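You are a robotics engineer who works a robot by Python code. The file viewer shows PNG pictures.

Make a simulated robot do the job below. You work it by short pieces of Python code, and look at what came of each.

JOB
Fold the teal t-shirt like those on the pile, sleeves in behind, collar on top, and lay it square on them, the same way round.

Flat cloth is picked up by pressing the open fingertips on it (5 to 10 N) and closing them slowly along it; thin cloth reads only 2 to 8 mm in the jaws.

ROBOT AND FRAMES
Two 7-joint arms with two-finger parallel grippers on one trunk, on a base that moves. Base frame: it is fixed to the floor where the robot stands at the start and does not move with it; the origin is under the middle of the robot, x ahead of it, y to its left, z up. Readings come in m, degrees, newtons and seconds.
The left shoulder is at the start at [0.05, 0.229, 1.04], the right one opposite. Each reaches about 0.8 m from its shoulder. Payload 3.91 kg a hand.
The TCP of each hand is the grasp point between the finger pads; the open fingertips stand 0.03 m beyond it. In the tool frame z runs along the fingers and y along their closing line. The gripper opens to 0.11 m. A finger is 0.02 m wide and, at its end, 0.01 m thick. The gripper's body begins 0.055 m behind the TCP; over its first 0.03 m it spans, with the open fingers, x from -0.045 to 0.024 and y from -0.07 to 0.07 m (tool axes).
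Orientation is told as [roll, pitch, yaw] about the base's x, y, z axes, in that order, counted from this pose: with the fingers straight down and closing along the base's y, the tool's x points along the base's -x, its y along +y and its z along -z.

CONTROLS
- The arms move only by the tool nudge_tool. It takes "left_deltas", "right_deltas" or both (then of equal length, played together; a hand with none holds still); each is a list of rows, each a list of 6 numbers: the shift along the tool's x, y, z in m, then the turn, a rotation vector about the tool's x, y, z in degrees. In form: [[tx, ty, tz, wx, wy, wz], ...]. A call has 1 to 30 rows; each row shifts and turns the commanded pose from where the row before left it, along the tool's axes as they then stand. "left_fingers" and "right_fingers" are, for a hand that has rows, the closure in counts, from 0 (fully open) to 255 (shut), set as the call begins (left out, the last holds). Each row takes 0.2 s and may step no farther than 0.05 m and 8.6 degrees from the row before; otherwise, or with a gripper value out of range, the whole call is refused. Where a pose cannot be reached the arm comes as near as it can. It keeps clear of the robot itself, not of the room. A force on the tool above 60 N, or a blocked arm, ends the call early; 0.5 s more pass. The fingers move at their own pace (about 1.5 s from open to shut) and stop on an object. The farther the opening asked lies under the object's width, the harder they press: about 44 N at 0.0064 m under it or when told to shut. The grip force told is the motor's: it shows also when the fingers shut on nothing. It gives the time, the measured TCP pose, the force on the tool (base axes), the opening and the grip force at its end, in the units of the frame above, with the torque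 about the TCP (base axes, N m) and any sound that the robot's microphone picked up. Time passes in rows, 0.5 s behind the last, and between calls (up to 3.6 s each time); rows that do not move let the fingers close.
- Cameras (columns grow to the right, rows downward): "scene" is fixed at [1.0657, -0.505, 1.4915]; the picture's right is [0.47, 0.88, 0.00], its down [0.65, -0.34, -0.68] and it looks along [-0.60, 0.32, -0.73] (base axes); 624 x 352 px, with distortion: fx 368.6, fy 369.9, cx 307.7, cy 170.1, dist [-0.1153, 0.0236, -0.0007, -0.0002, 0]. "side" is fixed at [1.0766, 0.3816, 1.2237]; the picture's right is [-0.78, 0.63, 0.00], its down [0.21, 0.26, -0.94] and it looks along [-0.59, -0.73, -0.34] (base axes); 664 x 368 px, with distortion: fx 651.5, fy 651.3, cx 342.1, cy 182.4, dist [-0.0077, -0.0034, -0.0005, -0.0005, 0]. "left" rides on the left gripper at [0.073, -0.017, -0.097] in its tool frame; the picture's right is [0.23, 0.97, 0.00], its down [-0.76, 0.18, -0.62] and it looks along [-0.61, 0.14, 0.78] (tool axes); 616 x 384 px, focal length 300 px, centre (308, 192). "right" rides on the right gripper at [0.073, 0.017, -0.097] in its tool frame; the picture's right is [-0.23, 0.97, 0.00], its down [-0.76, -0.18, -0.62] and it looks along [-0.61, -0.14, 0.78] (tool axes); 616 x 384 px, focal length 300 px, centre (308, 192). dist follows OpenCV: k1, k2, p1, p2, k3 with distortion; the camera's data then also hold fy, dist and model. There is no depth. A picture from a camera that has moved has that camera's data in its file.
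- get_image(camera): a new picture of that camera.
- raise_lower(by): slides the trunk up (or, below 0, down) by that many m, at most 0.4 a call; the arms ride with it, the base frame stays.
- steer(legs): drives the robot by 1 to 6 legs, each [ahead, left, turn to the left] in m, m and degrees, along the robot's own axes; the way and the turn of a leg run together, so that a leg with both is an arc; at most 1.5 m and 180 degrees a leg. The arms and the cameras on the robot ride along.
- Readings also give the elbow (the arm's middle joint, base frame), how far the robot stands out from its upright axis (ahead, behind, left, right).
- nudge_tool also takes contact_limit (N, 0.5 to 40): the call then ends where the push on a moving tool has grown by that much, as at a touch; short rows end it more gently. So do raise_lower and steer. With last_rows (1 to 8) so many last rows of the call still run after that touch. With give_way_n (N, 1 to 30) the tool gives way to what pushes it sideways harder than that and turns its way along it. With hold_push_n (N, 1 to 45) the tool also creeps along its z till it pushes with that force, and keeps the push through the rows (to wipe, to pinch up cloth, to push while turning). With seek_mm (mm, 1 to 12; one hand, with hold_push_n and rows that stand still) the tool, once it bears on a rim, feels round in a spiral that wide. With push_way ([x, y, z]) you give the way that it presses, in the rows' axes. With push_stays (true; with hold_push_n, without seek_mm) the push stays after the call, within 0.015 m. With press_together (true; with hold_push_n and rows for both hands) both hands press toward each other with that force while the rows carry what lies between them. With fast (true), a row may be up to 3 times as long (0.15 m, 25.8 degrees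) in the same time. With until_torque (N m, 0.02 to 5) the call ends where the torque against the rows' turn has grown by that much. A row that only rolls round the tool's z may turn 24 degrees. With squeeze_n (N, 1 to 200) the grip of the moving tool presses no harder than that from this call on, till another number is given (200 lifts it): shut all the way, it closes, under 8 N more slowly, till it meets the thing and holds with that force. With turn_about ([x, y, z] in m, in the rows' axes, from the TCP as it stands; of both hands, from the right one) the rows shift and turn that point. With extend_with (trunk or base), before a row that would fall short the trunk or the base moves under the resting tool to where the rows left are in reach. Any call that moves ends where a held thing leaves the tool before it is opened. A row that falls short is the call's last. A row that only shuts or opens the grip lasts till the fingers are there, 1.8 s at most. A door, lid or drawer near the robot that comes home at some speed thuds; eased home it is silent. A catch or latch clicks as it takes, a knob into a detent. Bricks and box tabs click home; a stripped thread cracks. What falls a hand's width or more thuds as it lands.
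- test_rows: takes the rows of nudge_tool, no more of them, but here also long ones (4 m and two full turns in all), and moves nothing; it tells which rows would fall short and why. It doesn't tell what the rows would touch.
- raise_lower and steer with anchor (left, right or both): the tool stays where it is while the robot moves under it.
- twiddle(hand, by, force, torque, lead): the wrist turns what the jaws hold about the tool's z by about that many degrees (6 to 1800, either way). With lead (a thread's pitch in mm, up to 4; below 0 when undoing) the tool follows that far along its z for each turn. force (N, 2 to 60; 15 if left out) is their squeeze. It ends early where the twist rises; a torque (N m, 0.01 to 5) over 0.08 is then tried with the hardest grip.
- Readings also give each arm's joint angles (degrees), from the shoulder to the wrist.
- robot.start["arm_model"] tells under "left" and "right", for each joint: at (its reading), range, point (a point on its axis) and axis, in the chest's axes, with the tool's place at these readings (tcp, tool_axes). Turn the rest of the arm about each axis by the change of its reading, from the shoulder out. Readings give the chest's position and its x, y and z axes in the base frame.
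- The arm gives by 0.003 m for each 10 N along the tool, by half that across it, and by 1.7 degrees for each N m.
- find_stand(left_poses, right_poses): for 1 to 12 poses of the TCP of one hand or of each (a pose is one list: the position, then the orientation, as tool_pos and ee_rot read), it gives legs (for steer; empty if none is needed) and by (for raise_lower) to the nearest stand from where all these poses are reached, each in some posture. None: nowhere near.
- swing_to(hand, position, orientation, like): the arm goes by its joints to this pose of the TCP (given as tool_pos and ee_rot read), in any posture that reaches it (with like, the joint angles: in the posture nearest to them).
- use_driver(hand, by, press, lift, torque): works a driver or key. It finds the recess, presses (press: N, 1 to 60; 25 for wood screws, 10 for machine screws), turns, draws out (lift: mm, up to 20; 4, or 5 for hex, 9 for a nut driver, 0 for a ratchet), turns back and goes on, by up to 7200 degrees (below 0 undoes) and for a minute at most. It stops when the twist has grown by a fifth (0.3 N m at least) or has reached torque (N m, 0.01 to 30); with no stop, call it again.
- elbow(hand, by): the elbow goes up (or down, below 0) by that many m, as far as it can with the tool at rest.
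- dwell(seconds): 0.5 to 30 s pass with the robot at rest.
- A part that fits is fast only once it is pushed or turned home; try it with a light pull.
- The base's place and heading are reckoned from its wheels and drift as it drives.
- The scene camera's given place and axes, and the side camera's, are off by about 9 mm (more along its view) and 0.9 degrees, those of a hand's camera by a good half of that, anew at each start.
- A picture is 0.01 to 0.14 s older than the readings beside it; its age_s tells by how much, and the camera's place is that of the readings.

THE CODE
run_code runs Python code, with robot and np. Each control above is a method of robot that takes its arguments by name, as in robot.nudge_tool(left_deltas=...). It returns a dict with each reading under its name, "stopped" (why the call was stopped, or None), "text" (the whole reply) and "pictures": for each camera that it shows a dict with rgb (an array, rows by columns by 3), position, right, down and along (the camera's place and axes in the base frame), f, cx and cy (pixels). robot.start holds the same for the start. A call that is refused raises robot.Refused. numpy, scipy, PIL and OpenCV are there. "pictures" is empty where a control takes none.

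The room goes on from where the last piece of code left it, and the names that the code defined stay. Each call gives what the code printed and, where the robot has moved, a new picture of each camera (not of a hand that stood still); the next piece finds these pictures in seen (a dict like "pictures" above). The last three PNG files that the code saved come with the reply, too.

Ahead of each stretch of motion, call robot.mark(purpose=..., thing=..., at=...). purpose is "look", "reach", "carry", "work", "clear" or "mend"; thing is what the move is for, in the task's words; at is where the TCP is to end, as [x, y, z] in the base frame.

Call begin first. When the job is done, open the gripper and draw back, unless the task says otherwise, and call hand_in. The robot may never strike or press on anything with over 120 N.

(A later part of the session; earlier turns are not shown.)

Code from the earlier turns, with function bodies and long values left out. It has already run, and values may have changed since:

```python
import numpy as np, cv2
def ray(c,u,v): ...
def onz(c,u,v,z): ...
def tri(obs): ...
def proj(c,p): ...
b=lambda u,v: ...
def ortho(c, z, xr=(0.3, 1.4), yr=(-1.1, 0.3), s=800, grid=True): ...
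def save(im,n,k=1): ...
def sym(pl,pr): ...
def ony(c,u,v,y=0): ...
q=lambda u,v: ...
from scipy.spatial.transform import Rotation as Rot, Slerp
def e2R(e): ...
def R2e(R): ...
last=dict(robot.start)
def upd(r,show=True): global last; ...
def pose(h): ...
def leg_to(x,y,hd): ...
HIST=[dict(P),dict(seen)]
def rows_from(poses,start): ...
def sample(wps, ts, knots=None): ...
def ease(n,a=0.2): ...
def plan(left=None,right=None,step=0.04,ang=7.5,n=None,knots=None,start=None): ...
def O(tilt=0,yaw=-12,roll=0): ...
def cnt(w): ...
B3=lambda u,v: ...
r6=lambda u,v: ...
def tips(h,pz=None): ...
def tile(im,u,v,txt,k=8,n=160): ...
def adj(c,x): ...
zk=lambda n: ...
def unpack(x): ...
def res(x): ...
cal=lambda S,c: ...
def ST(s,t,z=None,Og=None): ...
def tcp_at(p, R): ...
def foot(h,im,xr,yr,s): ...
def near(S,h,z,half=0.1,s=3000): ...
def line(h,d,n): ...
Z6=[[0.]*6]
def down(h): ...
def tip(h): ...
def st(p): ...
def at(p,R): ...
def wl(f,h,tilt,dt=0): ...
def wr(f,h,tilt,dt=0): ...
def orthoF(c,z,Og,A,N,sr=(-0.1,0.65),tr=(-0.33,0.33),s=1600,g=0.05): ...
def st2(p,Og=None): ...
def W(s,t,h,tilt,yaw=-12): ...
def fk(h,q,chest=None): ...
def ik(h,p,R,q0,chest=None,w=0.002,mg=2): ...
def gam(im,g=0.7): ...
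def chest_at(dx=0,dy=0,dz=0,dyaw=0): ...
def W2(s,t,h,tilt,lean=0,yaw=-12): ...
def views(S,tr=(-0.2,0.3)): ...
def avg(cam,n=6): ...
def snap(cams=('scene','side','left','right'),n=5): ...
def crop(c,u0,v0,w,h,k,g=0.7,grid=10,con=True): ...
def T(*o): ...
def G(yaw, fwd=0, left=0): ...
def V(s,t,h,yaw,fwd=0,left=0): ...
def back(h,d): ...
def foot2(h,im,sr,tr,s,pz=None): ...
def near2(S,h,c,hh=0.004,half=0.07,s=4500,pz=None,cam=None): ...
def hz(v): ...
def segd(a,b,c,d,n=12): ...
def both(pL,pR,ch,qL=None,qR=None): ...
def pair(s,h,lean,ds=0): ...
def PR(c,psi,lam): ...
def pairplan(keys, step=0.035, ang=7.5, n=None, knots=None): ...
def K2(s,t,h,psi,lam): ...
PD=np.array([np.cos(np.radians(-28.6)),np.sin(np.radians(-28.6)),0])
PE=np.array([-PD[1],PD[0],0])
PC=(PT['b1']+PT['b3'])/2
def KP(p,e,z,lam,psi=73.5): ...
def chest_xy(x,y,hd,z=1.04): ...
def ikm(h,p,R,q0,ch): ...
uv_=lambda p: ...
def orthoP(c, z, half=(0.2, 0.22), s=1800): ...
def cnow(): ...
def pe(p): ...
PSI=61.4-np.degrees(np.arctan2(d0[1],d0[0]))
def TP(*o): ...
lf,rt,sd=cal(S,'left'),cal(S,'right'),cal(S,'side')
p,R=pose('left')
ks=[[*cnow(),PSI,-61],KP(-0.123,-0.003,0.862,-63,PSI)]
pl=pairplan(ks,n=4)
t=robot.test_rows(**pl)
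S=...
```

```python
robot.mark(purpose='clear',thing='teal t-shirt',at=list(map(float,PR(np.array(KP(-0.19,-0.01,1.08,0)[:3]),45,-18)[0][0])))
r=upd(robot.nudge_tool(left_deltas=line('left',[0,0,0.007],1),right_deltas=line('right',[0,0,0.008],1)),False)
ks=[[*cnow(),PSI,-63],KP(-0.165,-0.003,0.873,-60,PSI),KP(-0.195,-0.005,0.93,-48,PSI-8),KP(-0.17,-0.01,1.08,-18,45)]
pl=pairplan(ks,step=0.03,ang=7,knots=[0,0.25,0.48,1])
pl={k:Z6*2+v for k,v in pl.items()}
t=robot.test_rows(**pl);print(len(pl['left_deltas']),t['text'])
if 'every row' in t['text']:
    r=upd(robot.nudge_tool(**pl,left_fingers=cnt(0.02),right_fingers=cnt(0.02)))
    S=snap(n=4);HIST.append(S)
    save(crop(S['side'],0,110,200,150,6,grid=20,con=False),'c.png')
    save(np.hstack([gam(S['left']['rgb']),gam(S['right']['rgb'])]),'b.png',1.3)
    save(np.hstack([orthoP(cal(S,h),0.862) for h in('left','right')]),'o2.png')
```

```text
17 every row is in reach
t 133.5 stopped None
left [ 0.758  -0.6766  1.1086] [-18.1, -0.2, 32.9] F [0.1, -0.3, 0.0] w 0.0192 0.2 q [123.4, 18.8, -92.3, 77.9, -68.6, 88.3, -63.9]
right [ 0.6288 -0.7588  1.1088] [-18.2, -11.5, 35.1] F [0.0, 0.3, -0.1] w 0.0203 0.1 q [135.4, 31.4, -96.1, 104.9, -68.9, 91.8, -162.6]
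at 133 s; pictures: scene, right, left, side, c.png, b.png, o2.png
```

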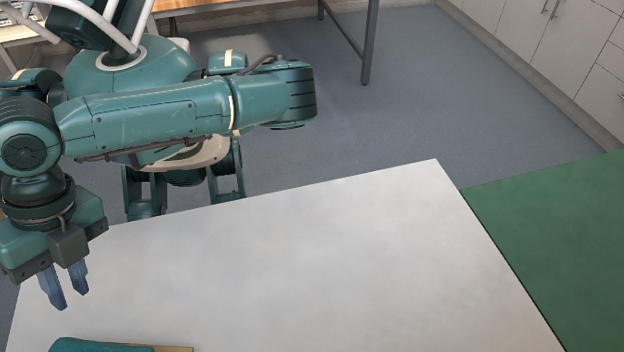

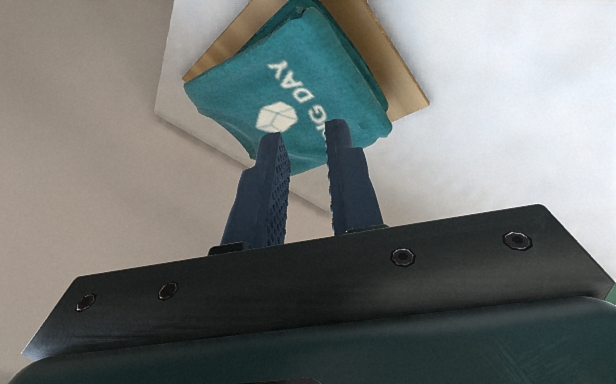

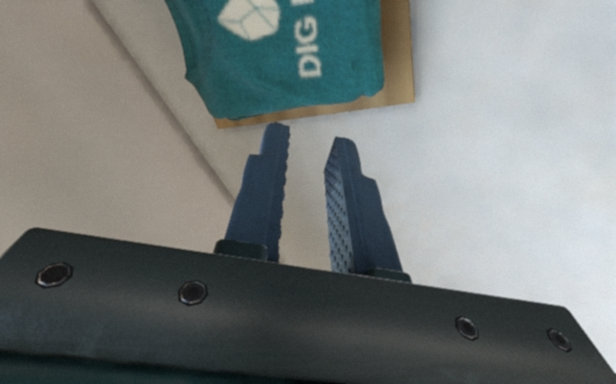

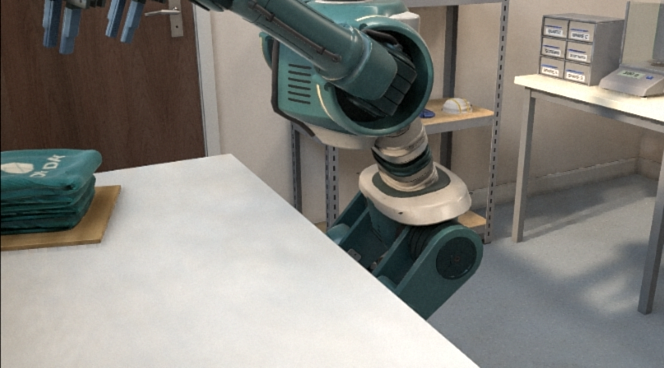

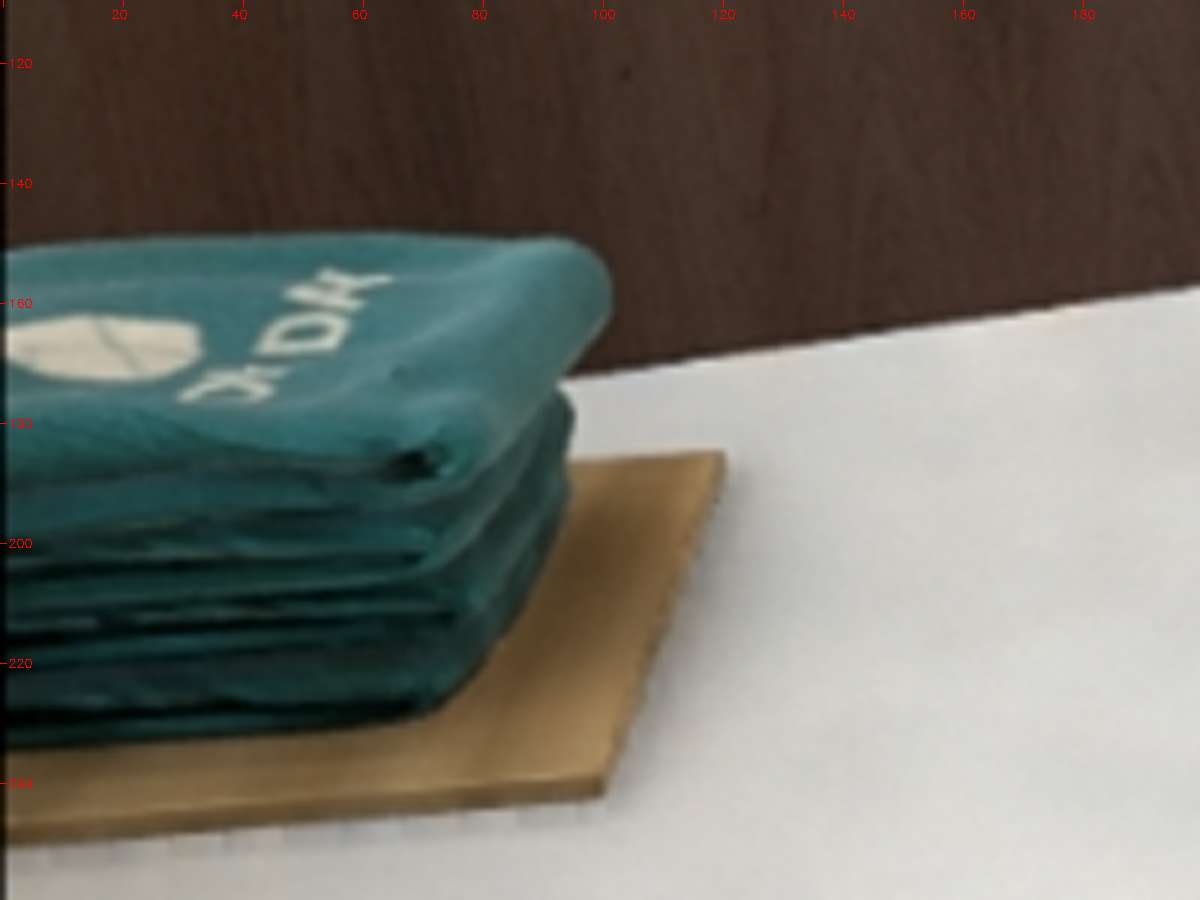

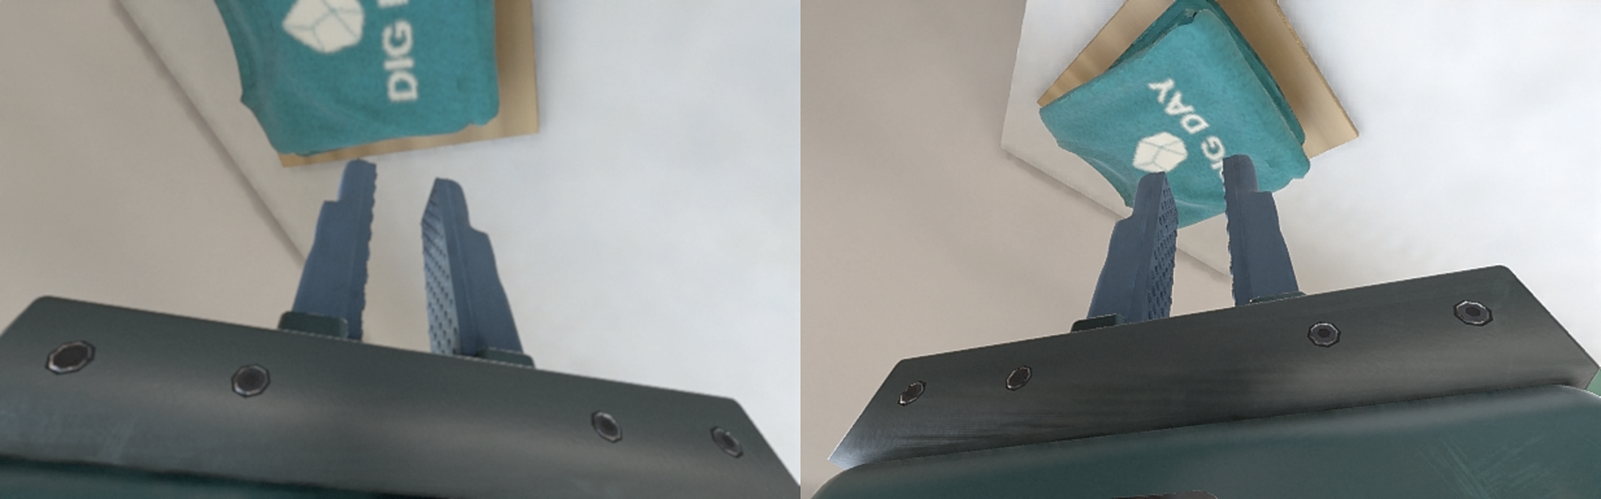

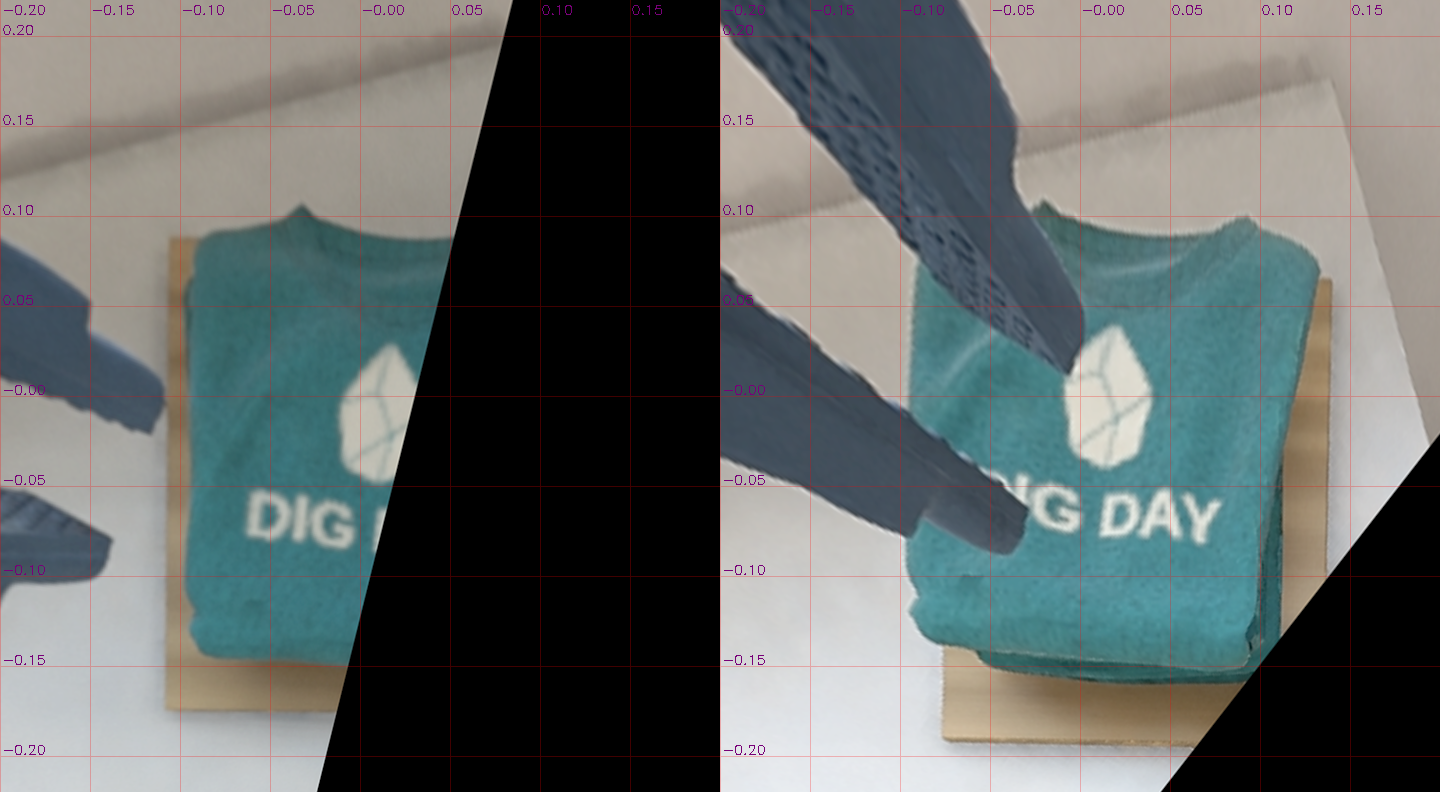

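```python
save(crop(S['right'],170,0,240,190,5.5,grid=20),'a.png')
save(crop(S['left'],150,0,280,140,5,grid=20),'b.png')
save(crop(HIST[-7]['left'] if False else [h for h in HIST if 'left' in h and abs(h['left']['position'][1]+0.72)<0.05 and h['left']['position'][2]>1.2][0]['left'],110,0,220,180,5,grid=20),'c.png')
```

```text
at 133 s; pictures: a.png, b.png, c.png
```

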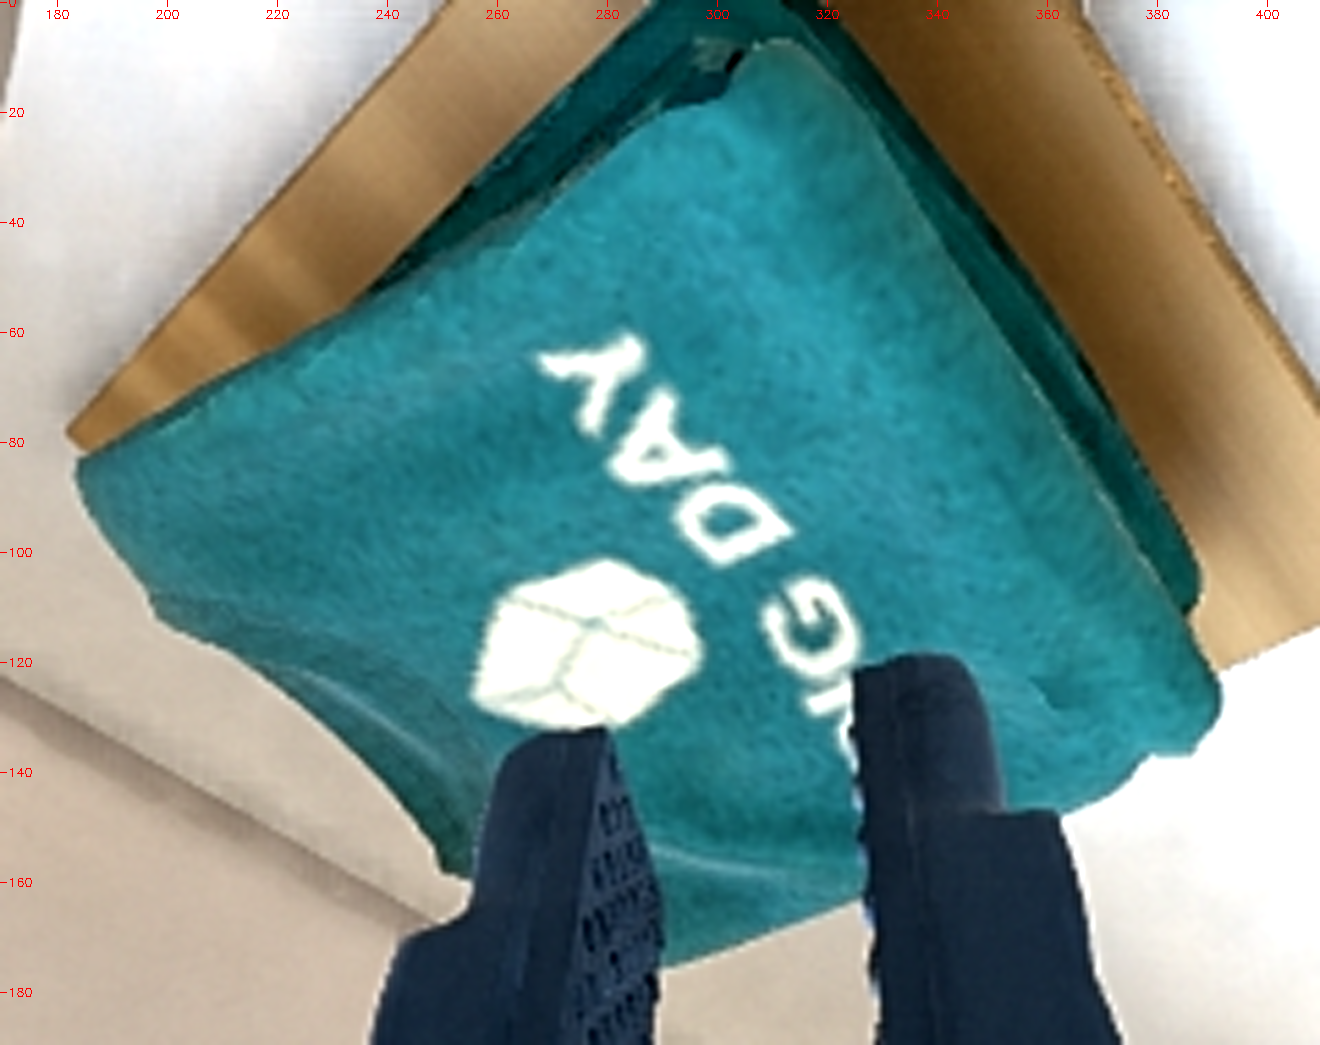

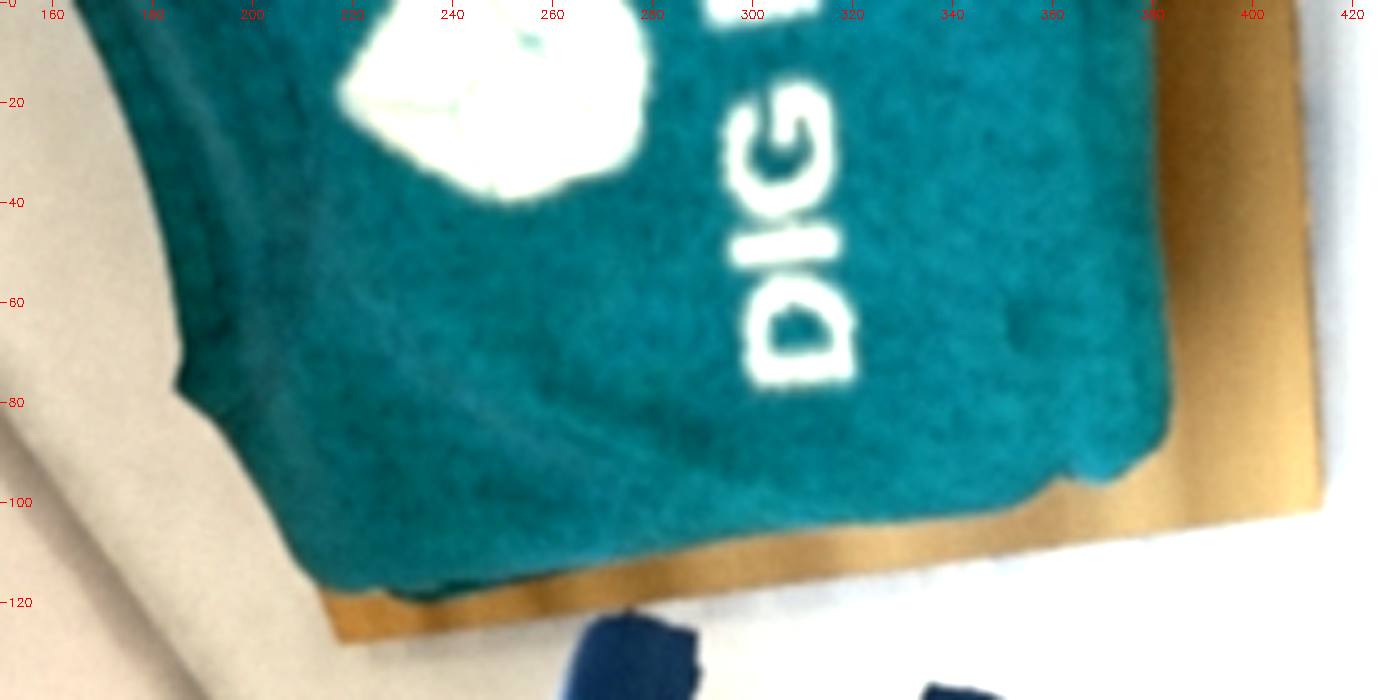

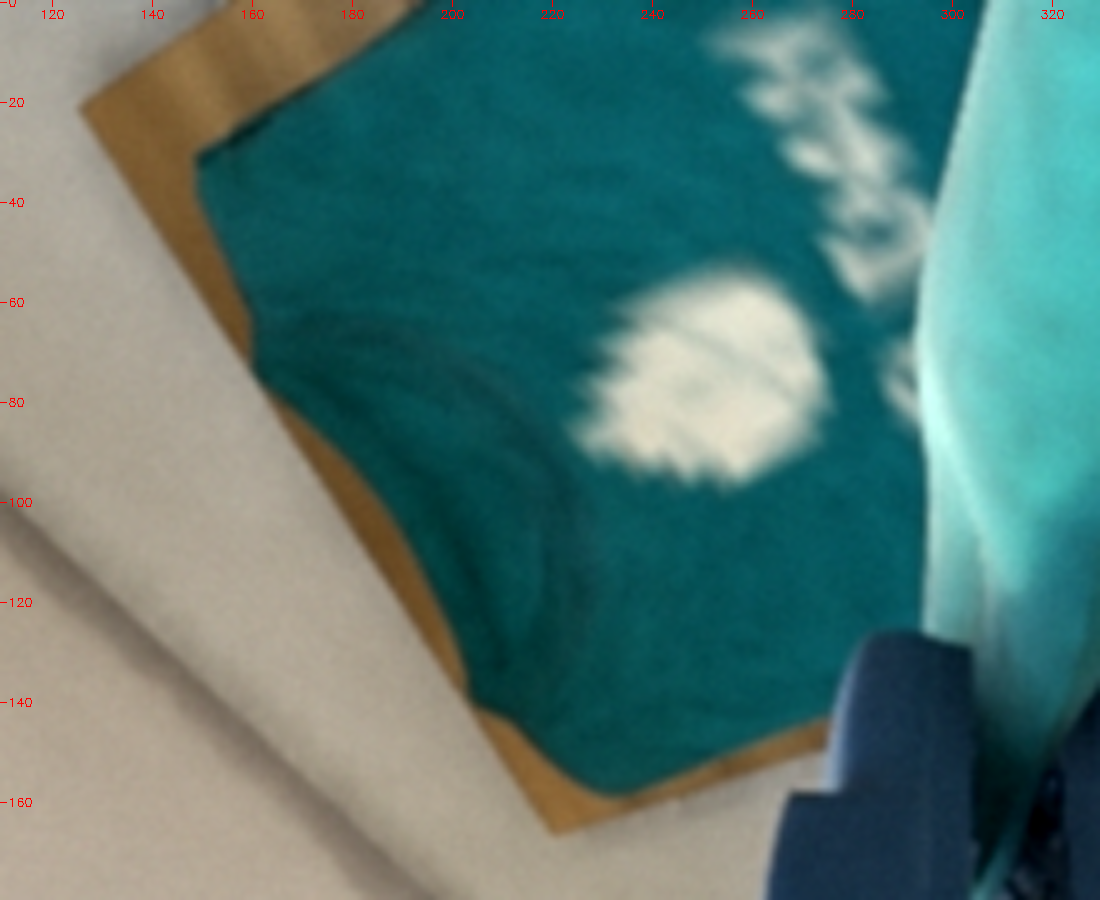

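```python
lf,rt,sd=cal(S,'left'),cal(S,'right'),cal(S,'side')
print('neckL',TP((lf,184.5,77),(rt,250,158.5)))
print('logo top',TP((lf,217,18.5),(rt,255,126)))
print('logo node',TP((lf,255.5,8),(rt,277.5,113)))
print('G',TP((lf,306,30),(rt,317,114)))
print('notch',TP((lf,362,94.5),(rt,379,137)))
print('Y',TP((sd,64,156),(rt,285,62)))
print('board',[pe(onz(lf,*uv,0.787)) for uv in((217.5,128),(414,101))],[pe(onz(rt,*uv,0.787)) for uv in((181.5,78),(429,104))])
for z in (0.845,0.86,0.875):
    print(z,'neckR',pe(onz(rt,197.5,111,z)),'shR',pe(onz(rt,183.5,84,z)),'midR',pe(onz(rt,240,51,z)),'NR',pe(onz(rt,305,8,z)),'shL',pe(onz(lf,214,117,z)),'NL',pe(onz(lf,381,91,z)))
Sp=[h for h in HIST if 'left' in h and abs(h['left']['position'][1]+0.72)<0.05 and h['left']['position'][2]>1.2][0]
l0,r0=cal(Sp,'left'),cal(Sp,'right')
print('pile neckR',TP((l0,161,74),(r0,232,162)),'shR',TP((l0,149,31),(r0,215,139)))
for z in (0.83,0.84): print('pile',z,[pe(onz(l0,*uv,z)) for uv in((161,74),(203,140),(149,31),(233,159),(224,87))])
```

```text
neckL (array([0.1255, 0.0309, 0.8453]), array([0.0044, 0.0044]))
logo top (array([ 0.0314, -0.0213,  0.864 ]), array([0.0044, 0.0044]))
logo node (array([-0.0204, -0.0192,  0.866 ]), array([0.0039, 0.0039]))
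G (array([-0.0705,  0.0125,  0.8683]), array([0.0045, 0.0045]))
notch (array([-0.1189,  0.0874,  0.87  ]), array([0.0037, 0.0037]))
Y (array([-0.0834, -0.0685,  0.8712]), array([0.0028, 0.0028]))
board [array([0.1494, 0.1281, 0.787 ]), array([-0.1704,  0.1307,  0.787 ])] [array([ 0.1496, -0.1397,  0.787 ]), array([-0.165 ,  0.1261,  0.787 ])]
0.845 neckR [ 0.1204 -0.0918  0.845 ] shR [ 0.0912 -0.1325  0.845 ] midR [-0.0298 -0.1087  0.845 ] NR [-0.1339 -0.0926  0.845 ] shL [0.1001 0.0939 0.845 ] NL [-0.1386  0.0958  0.845 ]
0.86 neckR [ 0.1017 -0.0939  0.86  ] shR [ 0.0738 -0.1328  0.86  ] midR [-0.0418 -0.1101  0.86  ] NR [-0.1413 -0.0947  0.86  ] shL [0.0879 0.09   0.86  ] NL [-0.1407  0.0919  0.86  ]
0.875 neckR [ 0.083 -0.096  0.875] shR [ 0.0564 -0.1331  0.875 ] midR [-0.0538 -0.1114  0.875 ] NR [-0.1487 -0.0967  0.875 ] shL [0.0756 0.0862 0.875 ] NL [-0.1429  0.0881  0.875 ]
pile neckR (array([ 0.11  , -0.0509,  0.8364]), array([0.0047, 0.0047])) shR (array([ 0.0956, -0.1006,  0.8223]), array([0.002, 0.002]))
pile 0.83 [array([ 0.1109, -0.0478,  0.83  ]), array([0.1136, 0.061 , 0.83  ]), array([ 0.0879, -0.0977,  0.83  ]), array([0.0833, 0.1074, 0.83  ]), array([0.0299, 0.0034, 0.83  ])]
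pile 0.84 [array([ 0.1028, -0.0473,  0.84  ]), array([0.1054, 0.0587, 0.84  ]), array([ 0.0803, -0.0959,  0.84  ]), array([0.0759, 0.104 , 0.84  ]), array([0.0238, 0.0025, 0.84  ])]
at 133 s; pictures: none, as the robot has not moved
```

```python
def PP(p,e,z): return PC+PD*p+PE*e+np.array([0,0,z])
Rp=O(35,-28.6-3)
Lw=[at(PP(-0.03,0.01,0.97),O(30,-15)),at(PP(0.036,-0.012,0.885),Rp)]
pl=plan(left=Lw,step=0.03,ang=7.5,knots=[0,0.62,1])
t=robot.test_rows(**pl);print(len(pl['left_deltas']),t['text'],ik('left',*Lw[-1],last['left_joint angles']))
if 'every row' in t['text']:
    robot.mark(purpose='mend',thing='teal t-shirt',at=list(map(float,Lw[-1][0]-[0,0,0.03])))
    r=upd(robot.nudge_tool(**pl,left_fingers=0))
    S=snap(n=3);HIST.append(S)
    save(crop(S['left'],0,0,616,260,2.2,grid=40),'b.png')
```

```text
14 every row is in reach (array([ 103.1363,   -4.0727, -110.5852,   53.554 ,  -94.4206,   57.6284, -126.1135]), np.float64(1.3446894271104459e-05), np.float64(0.003208342272020514))
t 136.8 stopped None
left [ 0.8689 -0.8151  0.9099] [0.0, -35.6, -31.6] F [0.3, 0.1, -0.4] w 0.1095 0.0 q [101.1, -3.4, -106.6, 53.6, -98.9, 59.3, -126.1]
right [ 0.629  -0.7587  1.1088] [-18.3, -11.5, 35.1] F [0.1, 0.3, 0.0] w 0.0203 0.1 q [135.4, 31.4, -96.1, 104.9, -68.9, 91.8, -162.5]
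at 137 s; pictures: scene, left, side, b.png
```

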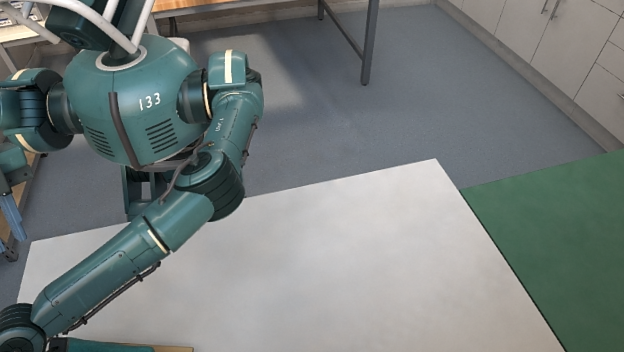

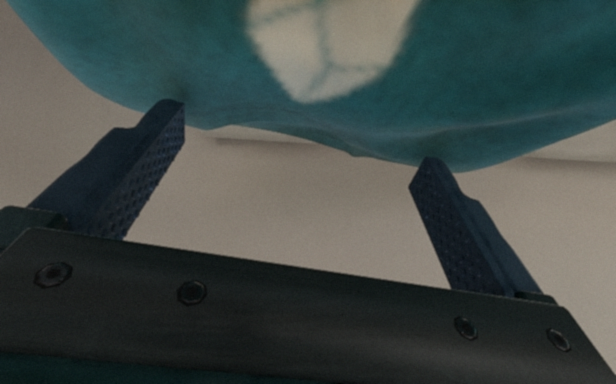

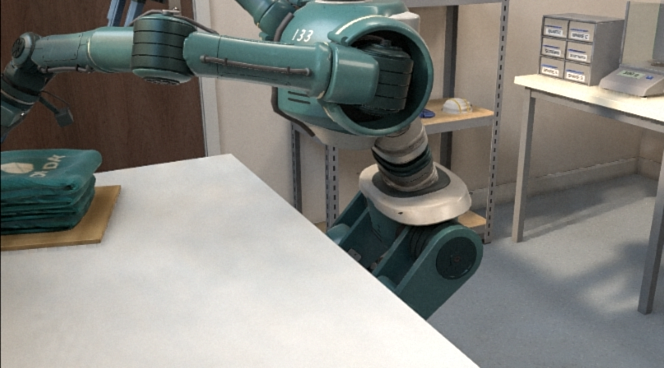

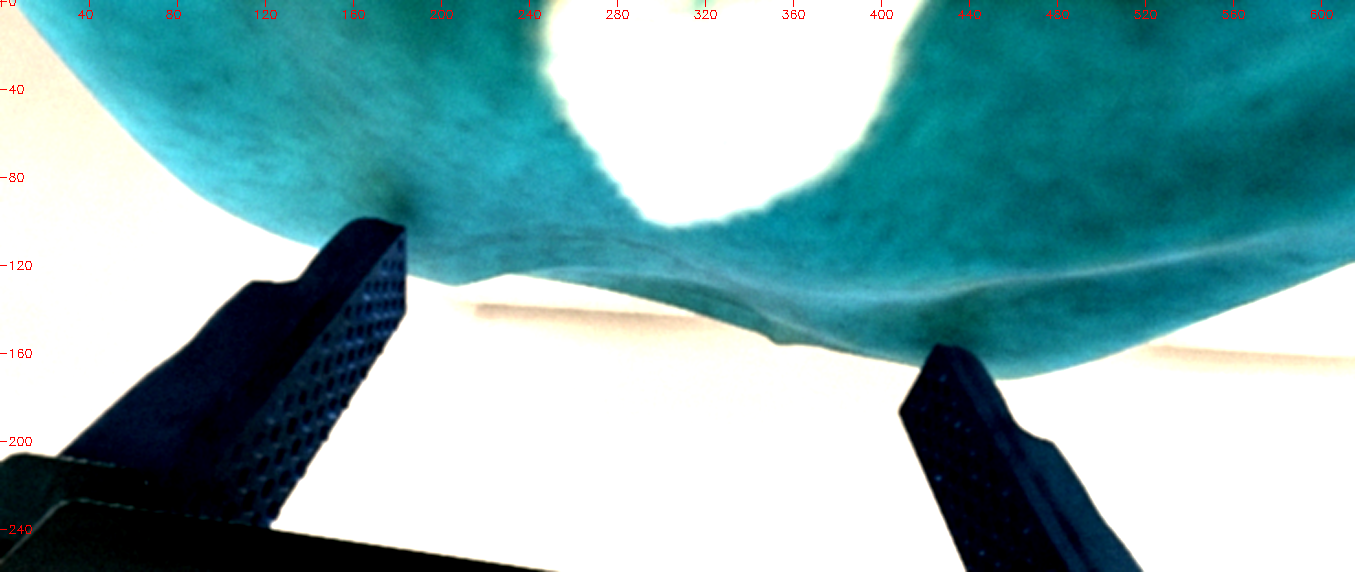

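```python
robot.mark(purpose='mend',thing='teal t-shirt',at=[0.869,-0.815,0.877])
r=upd(robot.nudge_tool(left_deltas=line('left',[0,0,-0.042],12),contact_limit=1.5))
print(pe(tip('left')),r['left_wrist_torque'])
S=snap(n=3);HIST.append(S)
save(np.hstack([gam(S['left']['rgb']),gam(S['right']['rgb'])]),'b.png',1.3)
```

```text
t 138.8 stopped stopped in row 7 (left hand): the force on the tool changed by as much as was asked; the commanded pose now lies on the row's line, as far along as the tool got
left [ 0.8689 -0.8146  0.8915] [-0.1, -35.6, -31.4] F [0.2, 0.4, 0.8] w 0.1095 0.1 q [99.5, -3.3, -107.6, 54.0, -100.3, 57.8, -124.7]
right [ 0.6289 -0.7586  1.1088] [-18.3, -11.5, 35.1] F [-0.1, 0.3, 0.0] w 0.0203 0.1 q [135.4, 31.4, -96.1, 104.9, -68.9, 91.8, -162.5]
[ 0.0376 -0.0113  0.8671] [-0.06, 0.0, -0.04]
at 139 s; pictures: scene, left, side, b.png
```

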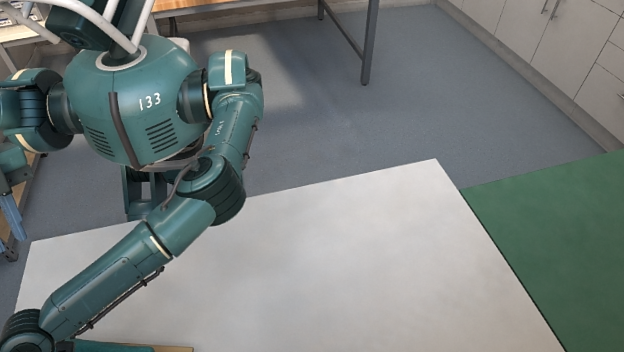

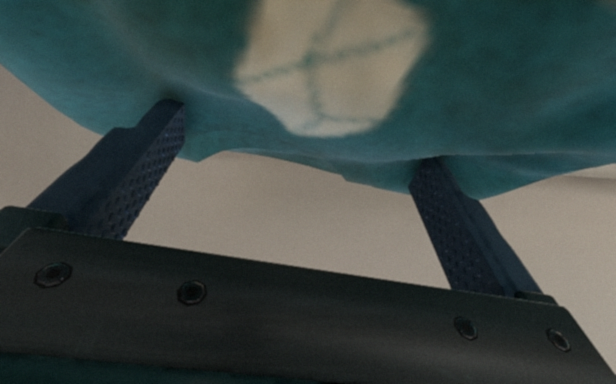

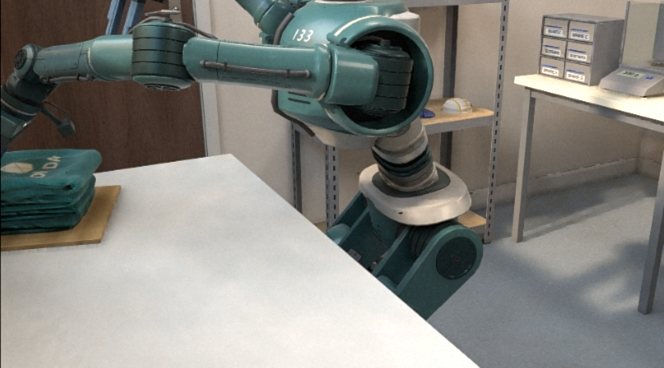

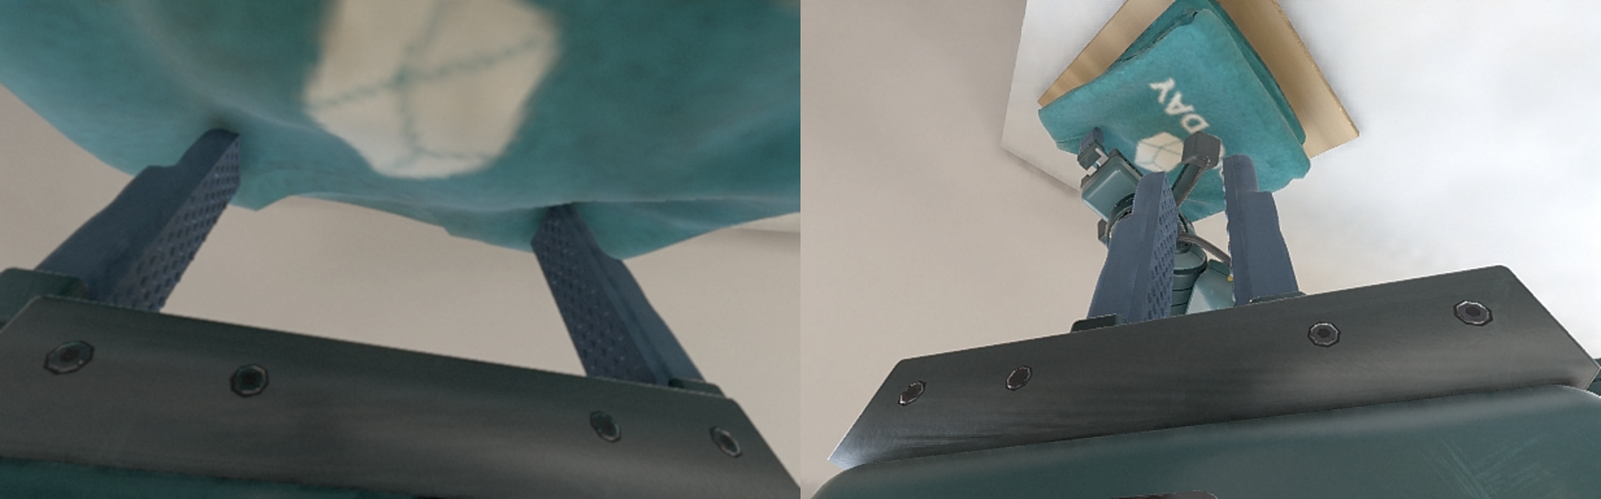

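```python
def arc(h,piv,deg,n):
    p,R=pose(h);ps=[]
    for i in range(1,n+1):
        M=Rot.from_euler('z',deg*i/n,degrees=True).as_matrix();d=p-piv;ps.append((piv+M@d,M@R))
    return rows_from(ps,(p,R)),ps[-1][0]
rows,pend=arc('left',PP(-0.135,0,0.86),6.5,8)
robot.mark(purpose='mend',thing='teal t-shirt',at=list(map(float,pend)))
r=upd(robot.nudge_tool(left_deltas=rows,hold_push_n=2,push_way=down('left')))
print(pe(tip('left')))
S=snap(n=3);HIST.append(S)
save(np.hstack([orthoP(cal(HIST[-2],'right'),0.862),orthoP(cal(S,'right'),0.862)]),'o2.png')
save(crop(S['side'],0,110,200,150,6,grid=20,con=False),'c.png')
```

```text
t 140.8 stopped None
left [ 0.8772 -0.7993  0.8898] [-0.2, -35.5, -25.3] F [-0.6, -0.6, 1.5] w 0.1095 0.1 q [100.1, -2.6, -108.9, 54.8, -101.5, 59.9, -118.4]
right [ 0.6289 -0.7586  1.1089] [-18.3, -11.5, 35.1] F [0.0, 0.3, -0.1] w 0.0203 0.1 q [135.4, 31.4, -96.1, 104.9, -68.9, 91.8, -162.5]
[0.0376 0.0079 0.8654]
at 141 s; pictures: scene, left, side, o2.png, c.png
```

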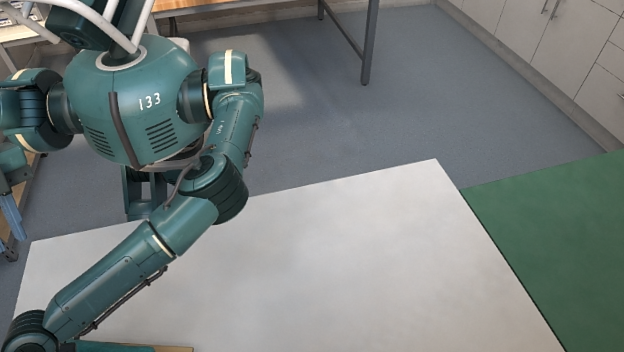

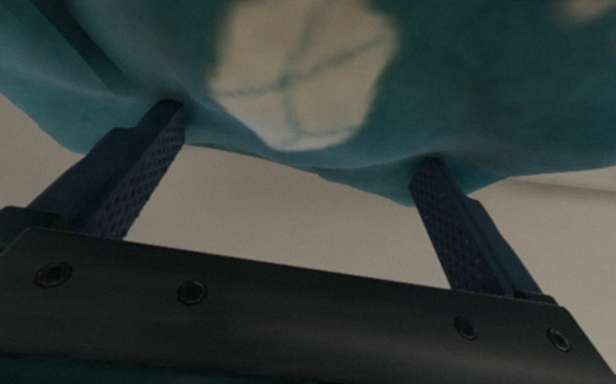

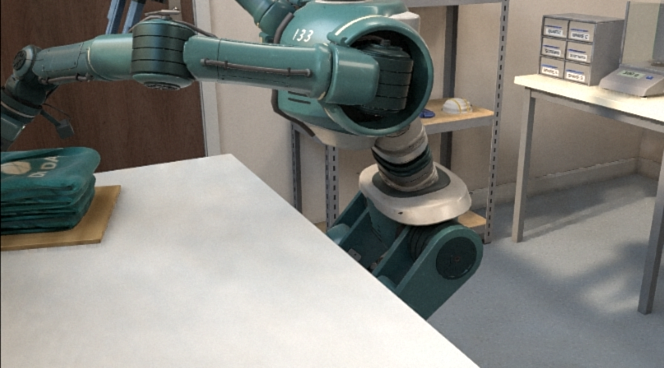

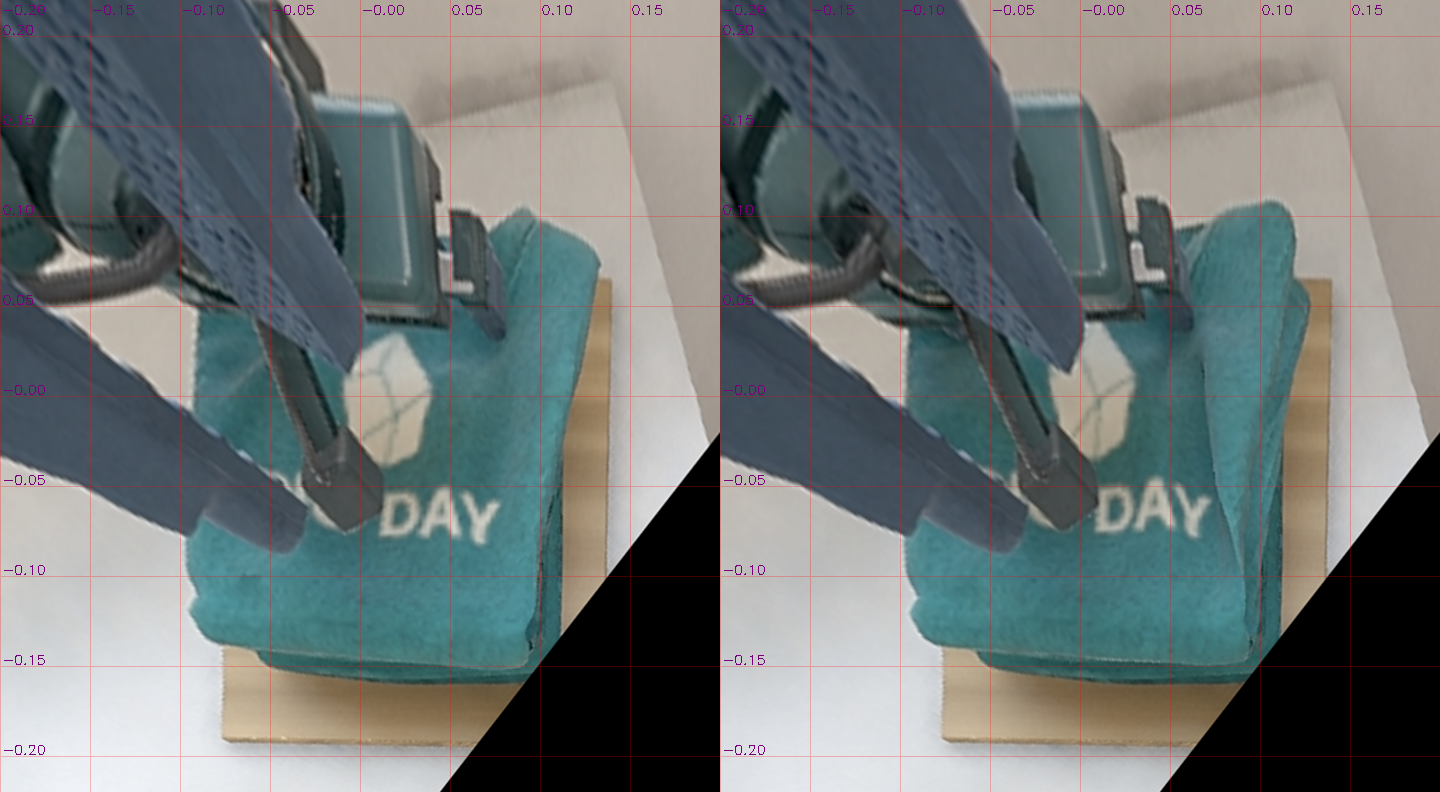

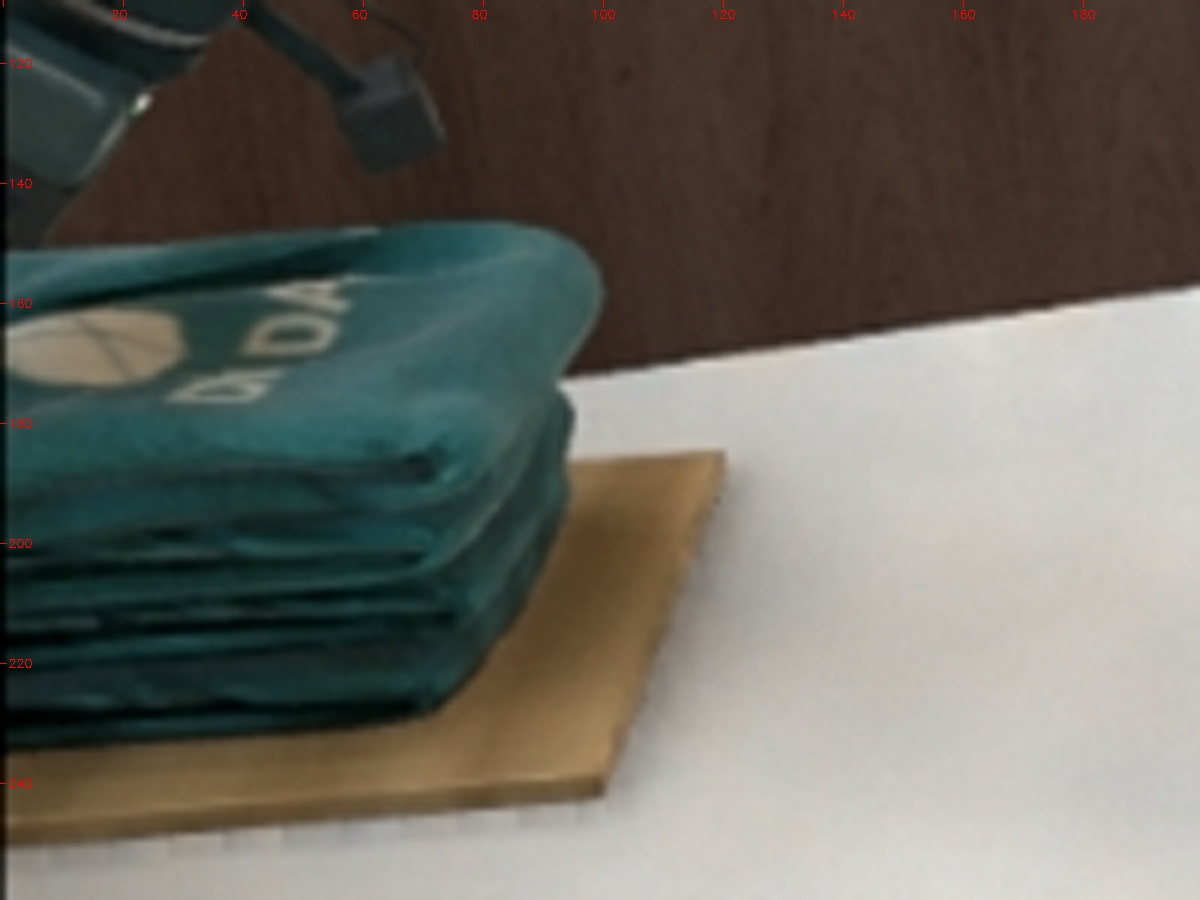

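```python
p,R=pose('left')
Lw=[(p+[0,0,0.04],R),at(PP(-0.085,0.05,1.09),O(12,25))]
pl=plan(left=Lw,step=0.032,ang=7.5,knots=[0,0.22,1])
t=robot.test_rows(**pl);print(len(pl['left_deltas']),t['text'])
if 'every row' in t['text']:
    robot.mark(purpose='clear',thing='teal t-shirt',at=list(map(float,Lw[-1][0])))
    r=upd(robot.nudge_tool(**pl))
    S=snap(n=4);HIST.append(S)
    save(np.hstack([orthoP(cal(S,h),0.862) for h in('left','right')]),'o2.png')
    save(crop(S['side'],0,110,200,150,6,grid=20,con=False),'c.png')
    save(crop(S['right'],170,0,240,190,5.5,grid=20),'a.png')
```

```text
13 every row is in reach
t 144.2 stopped None
left [ 0.799  -0.7147  1.1196] [0.4, -12.1, 25.2] F [-0.2, -0.1, -0.4] w 0.1095 0.1 q [120.7, -9.4, -95.1, 31.3, -77.7, 110.4, -93.5]
right [ 0.6291 -0.7586  1.1089] [-18.3, -11.5, 35.1] F [-0.1, 0.0, 0.2] w 0.0203 0.1 q [135.4, 31.4, -96.1, 104.9, -68.9, 91.8, -162.5]
at 144 s; pictures: scene, left, side, o2.png, c.png, a.png
```

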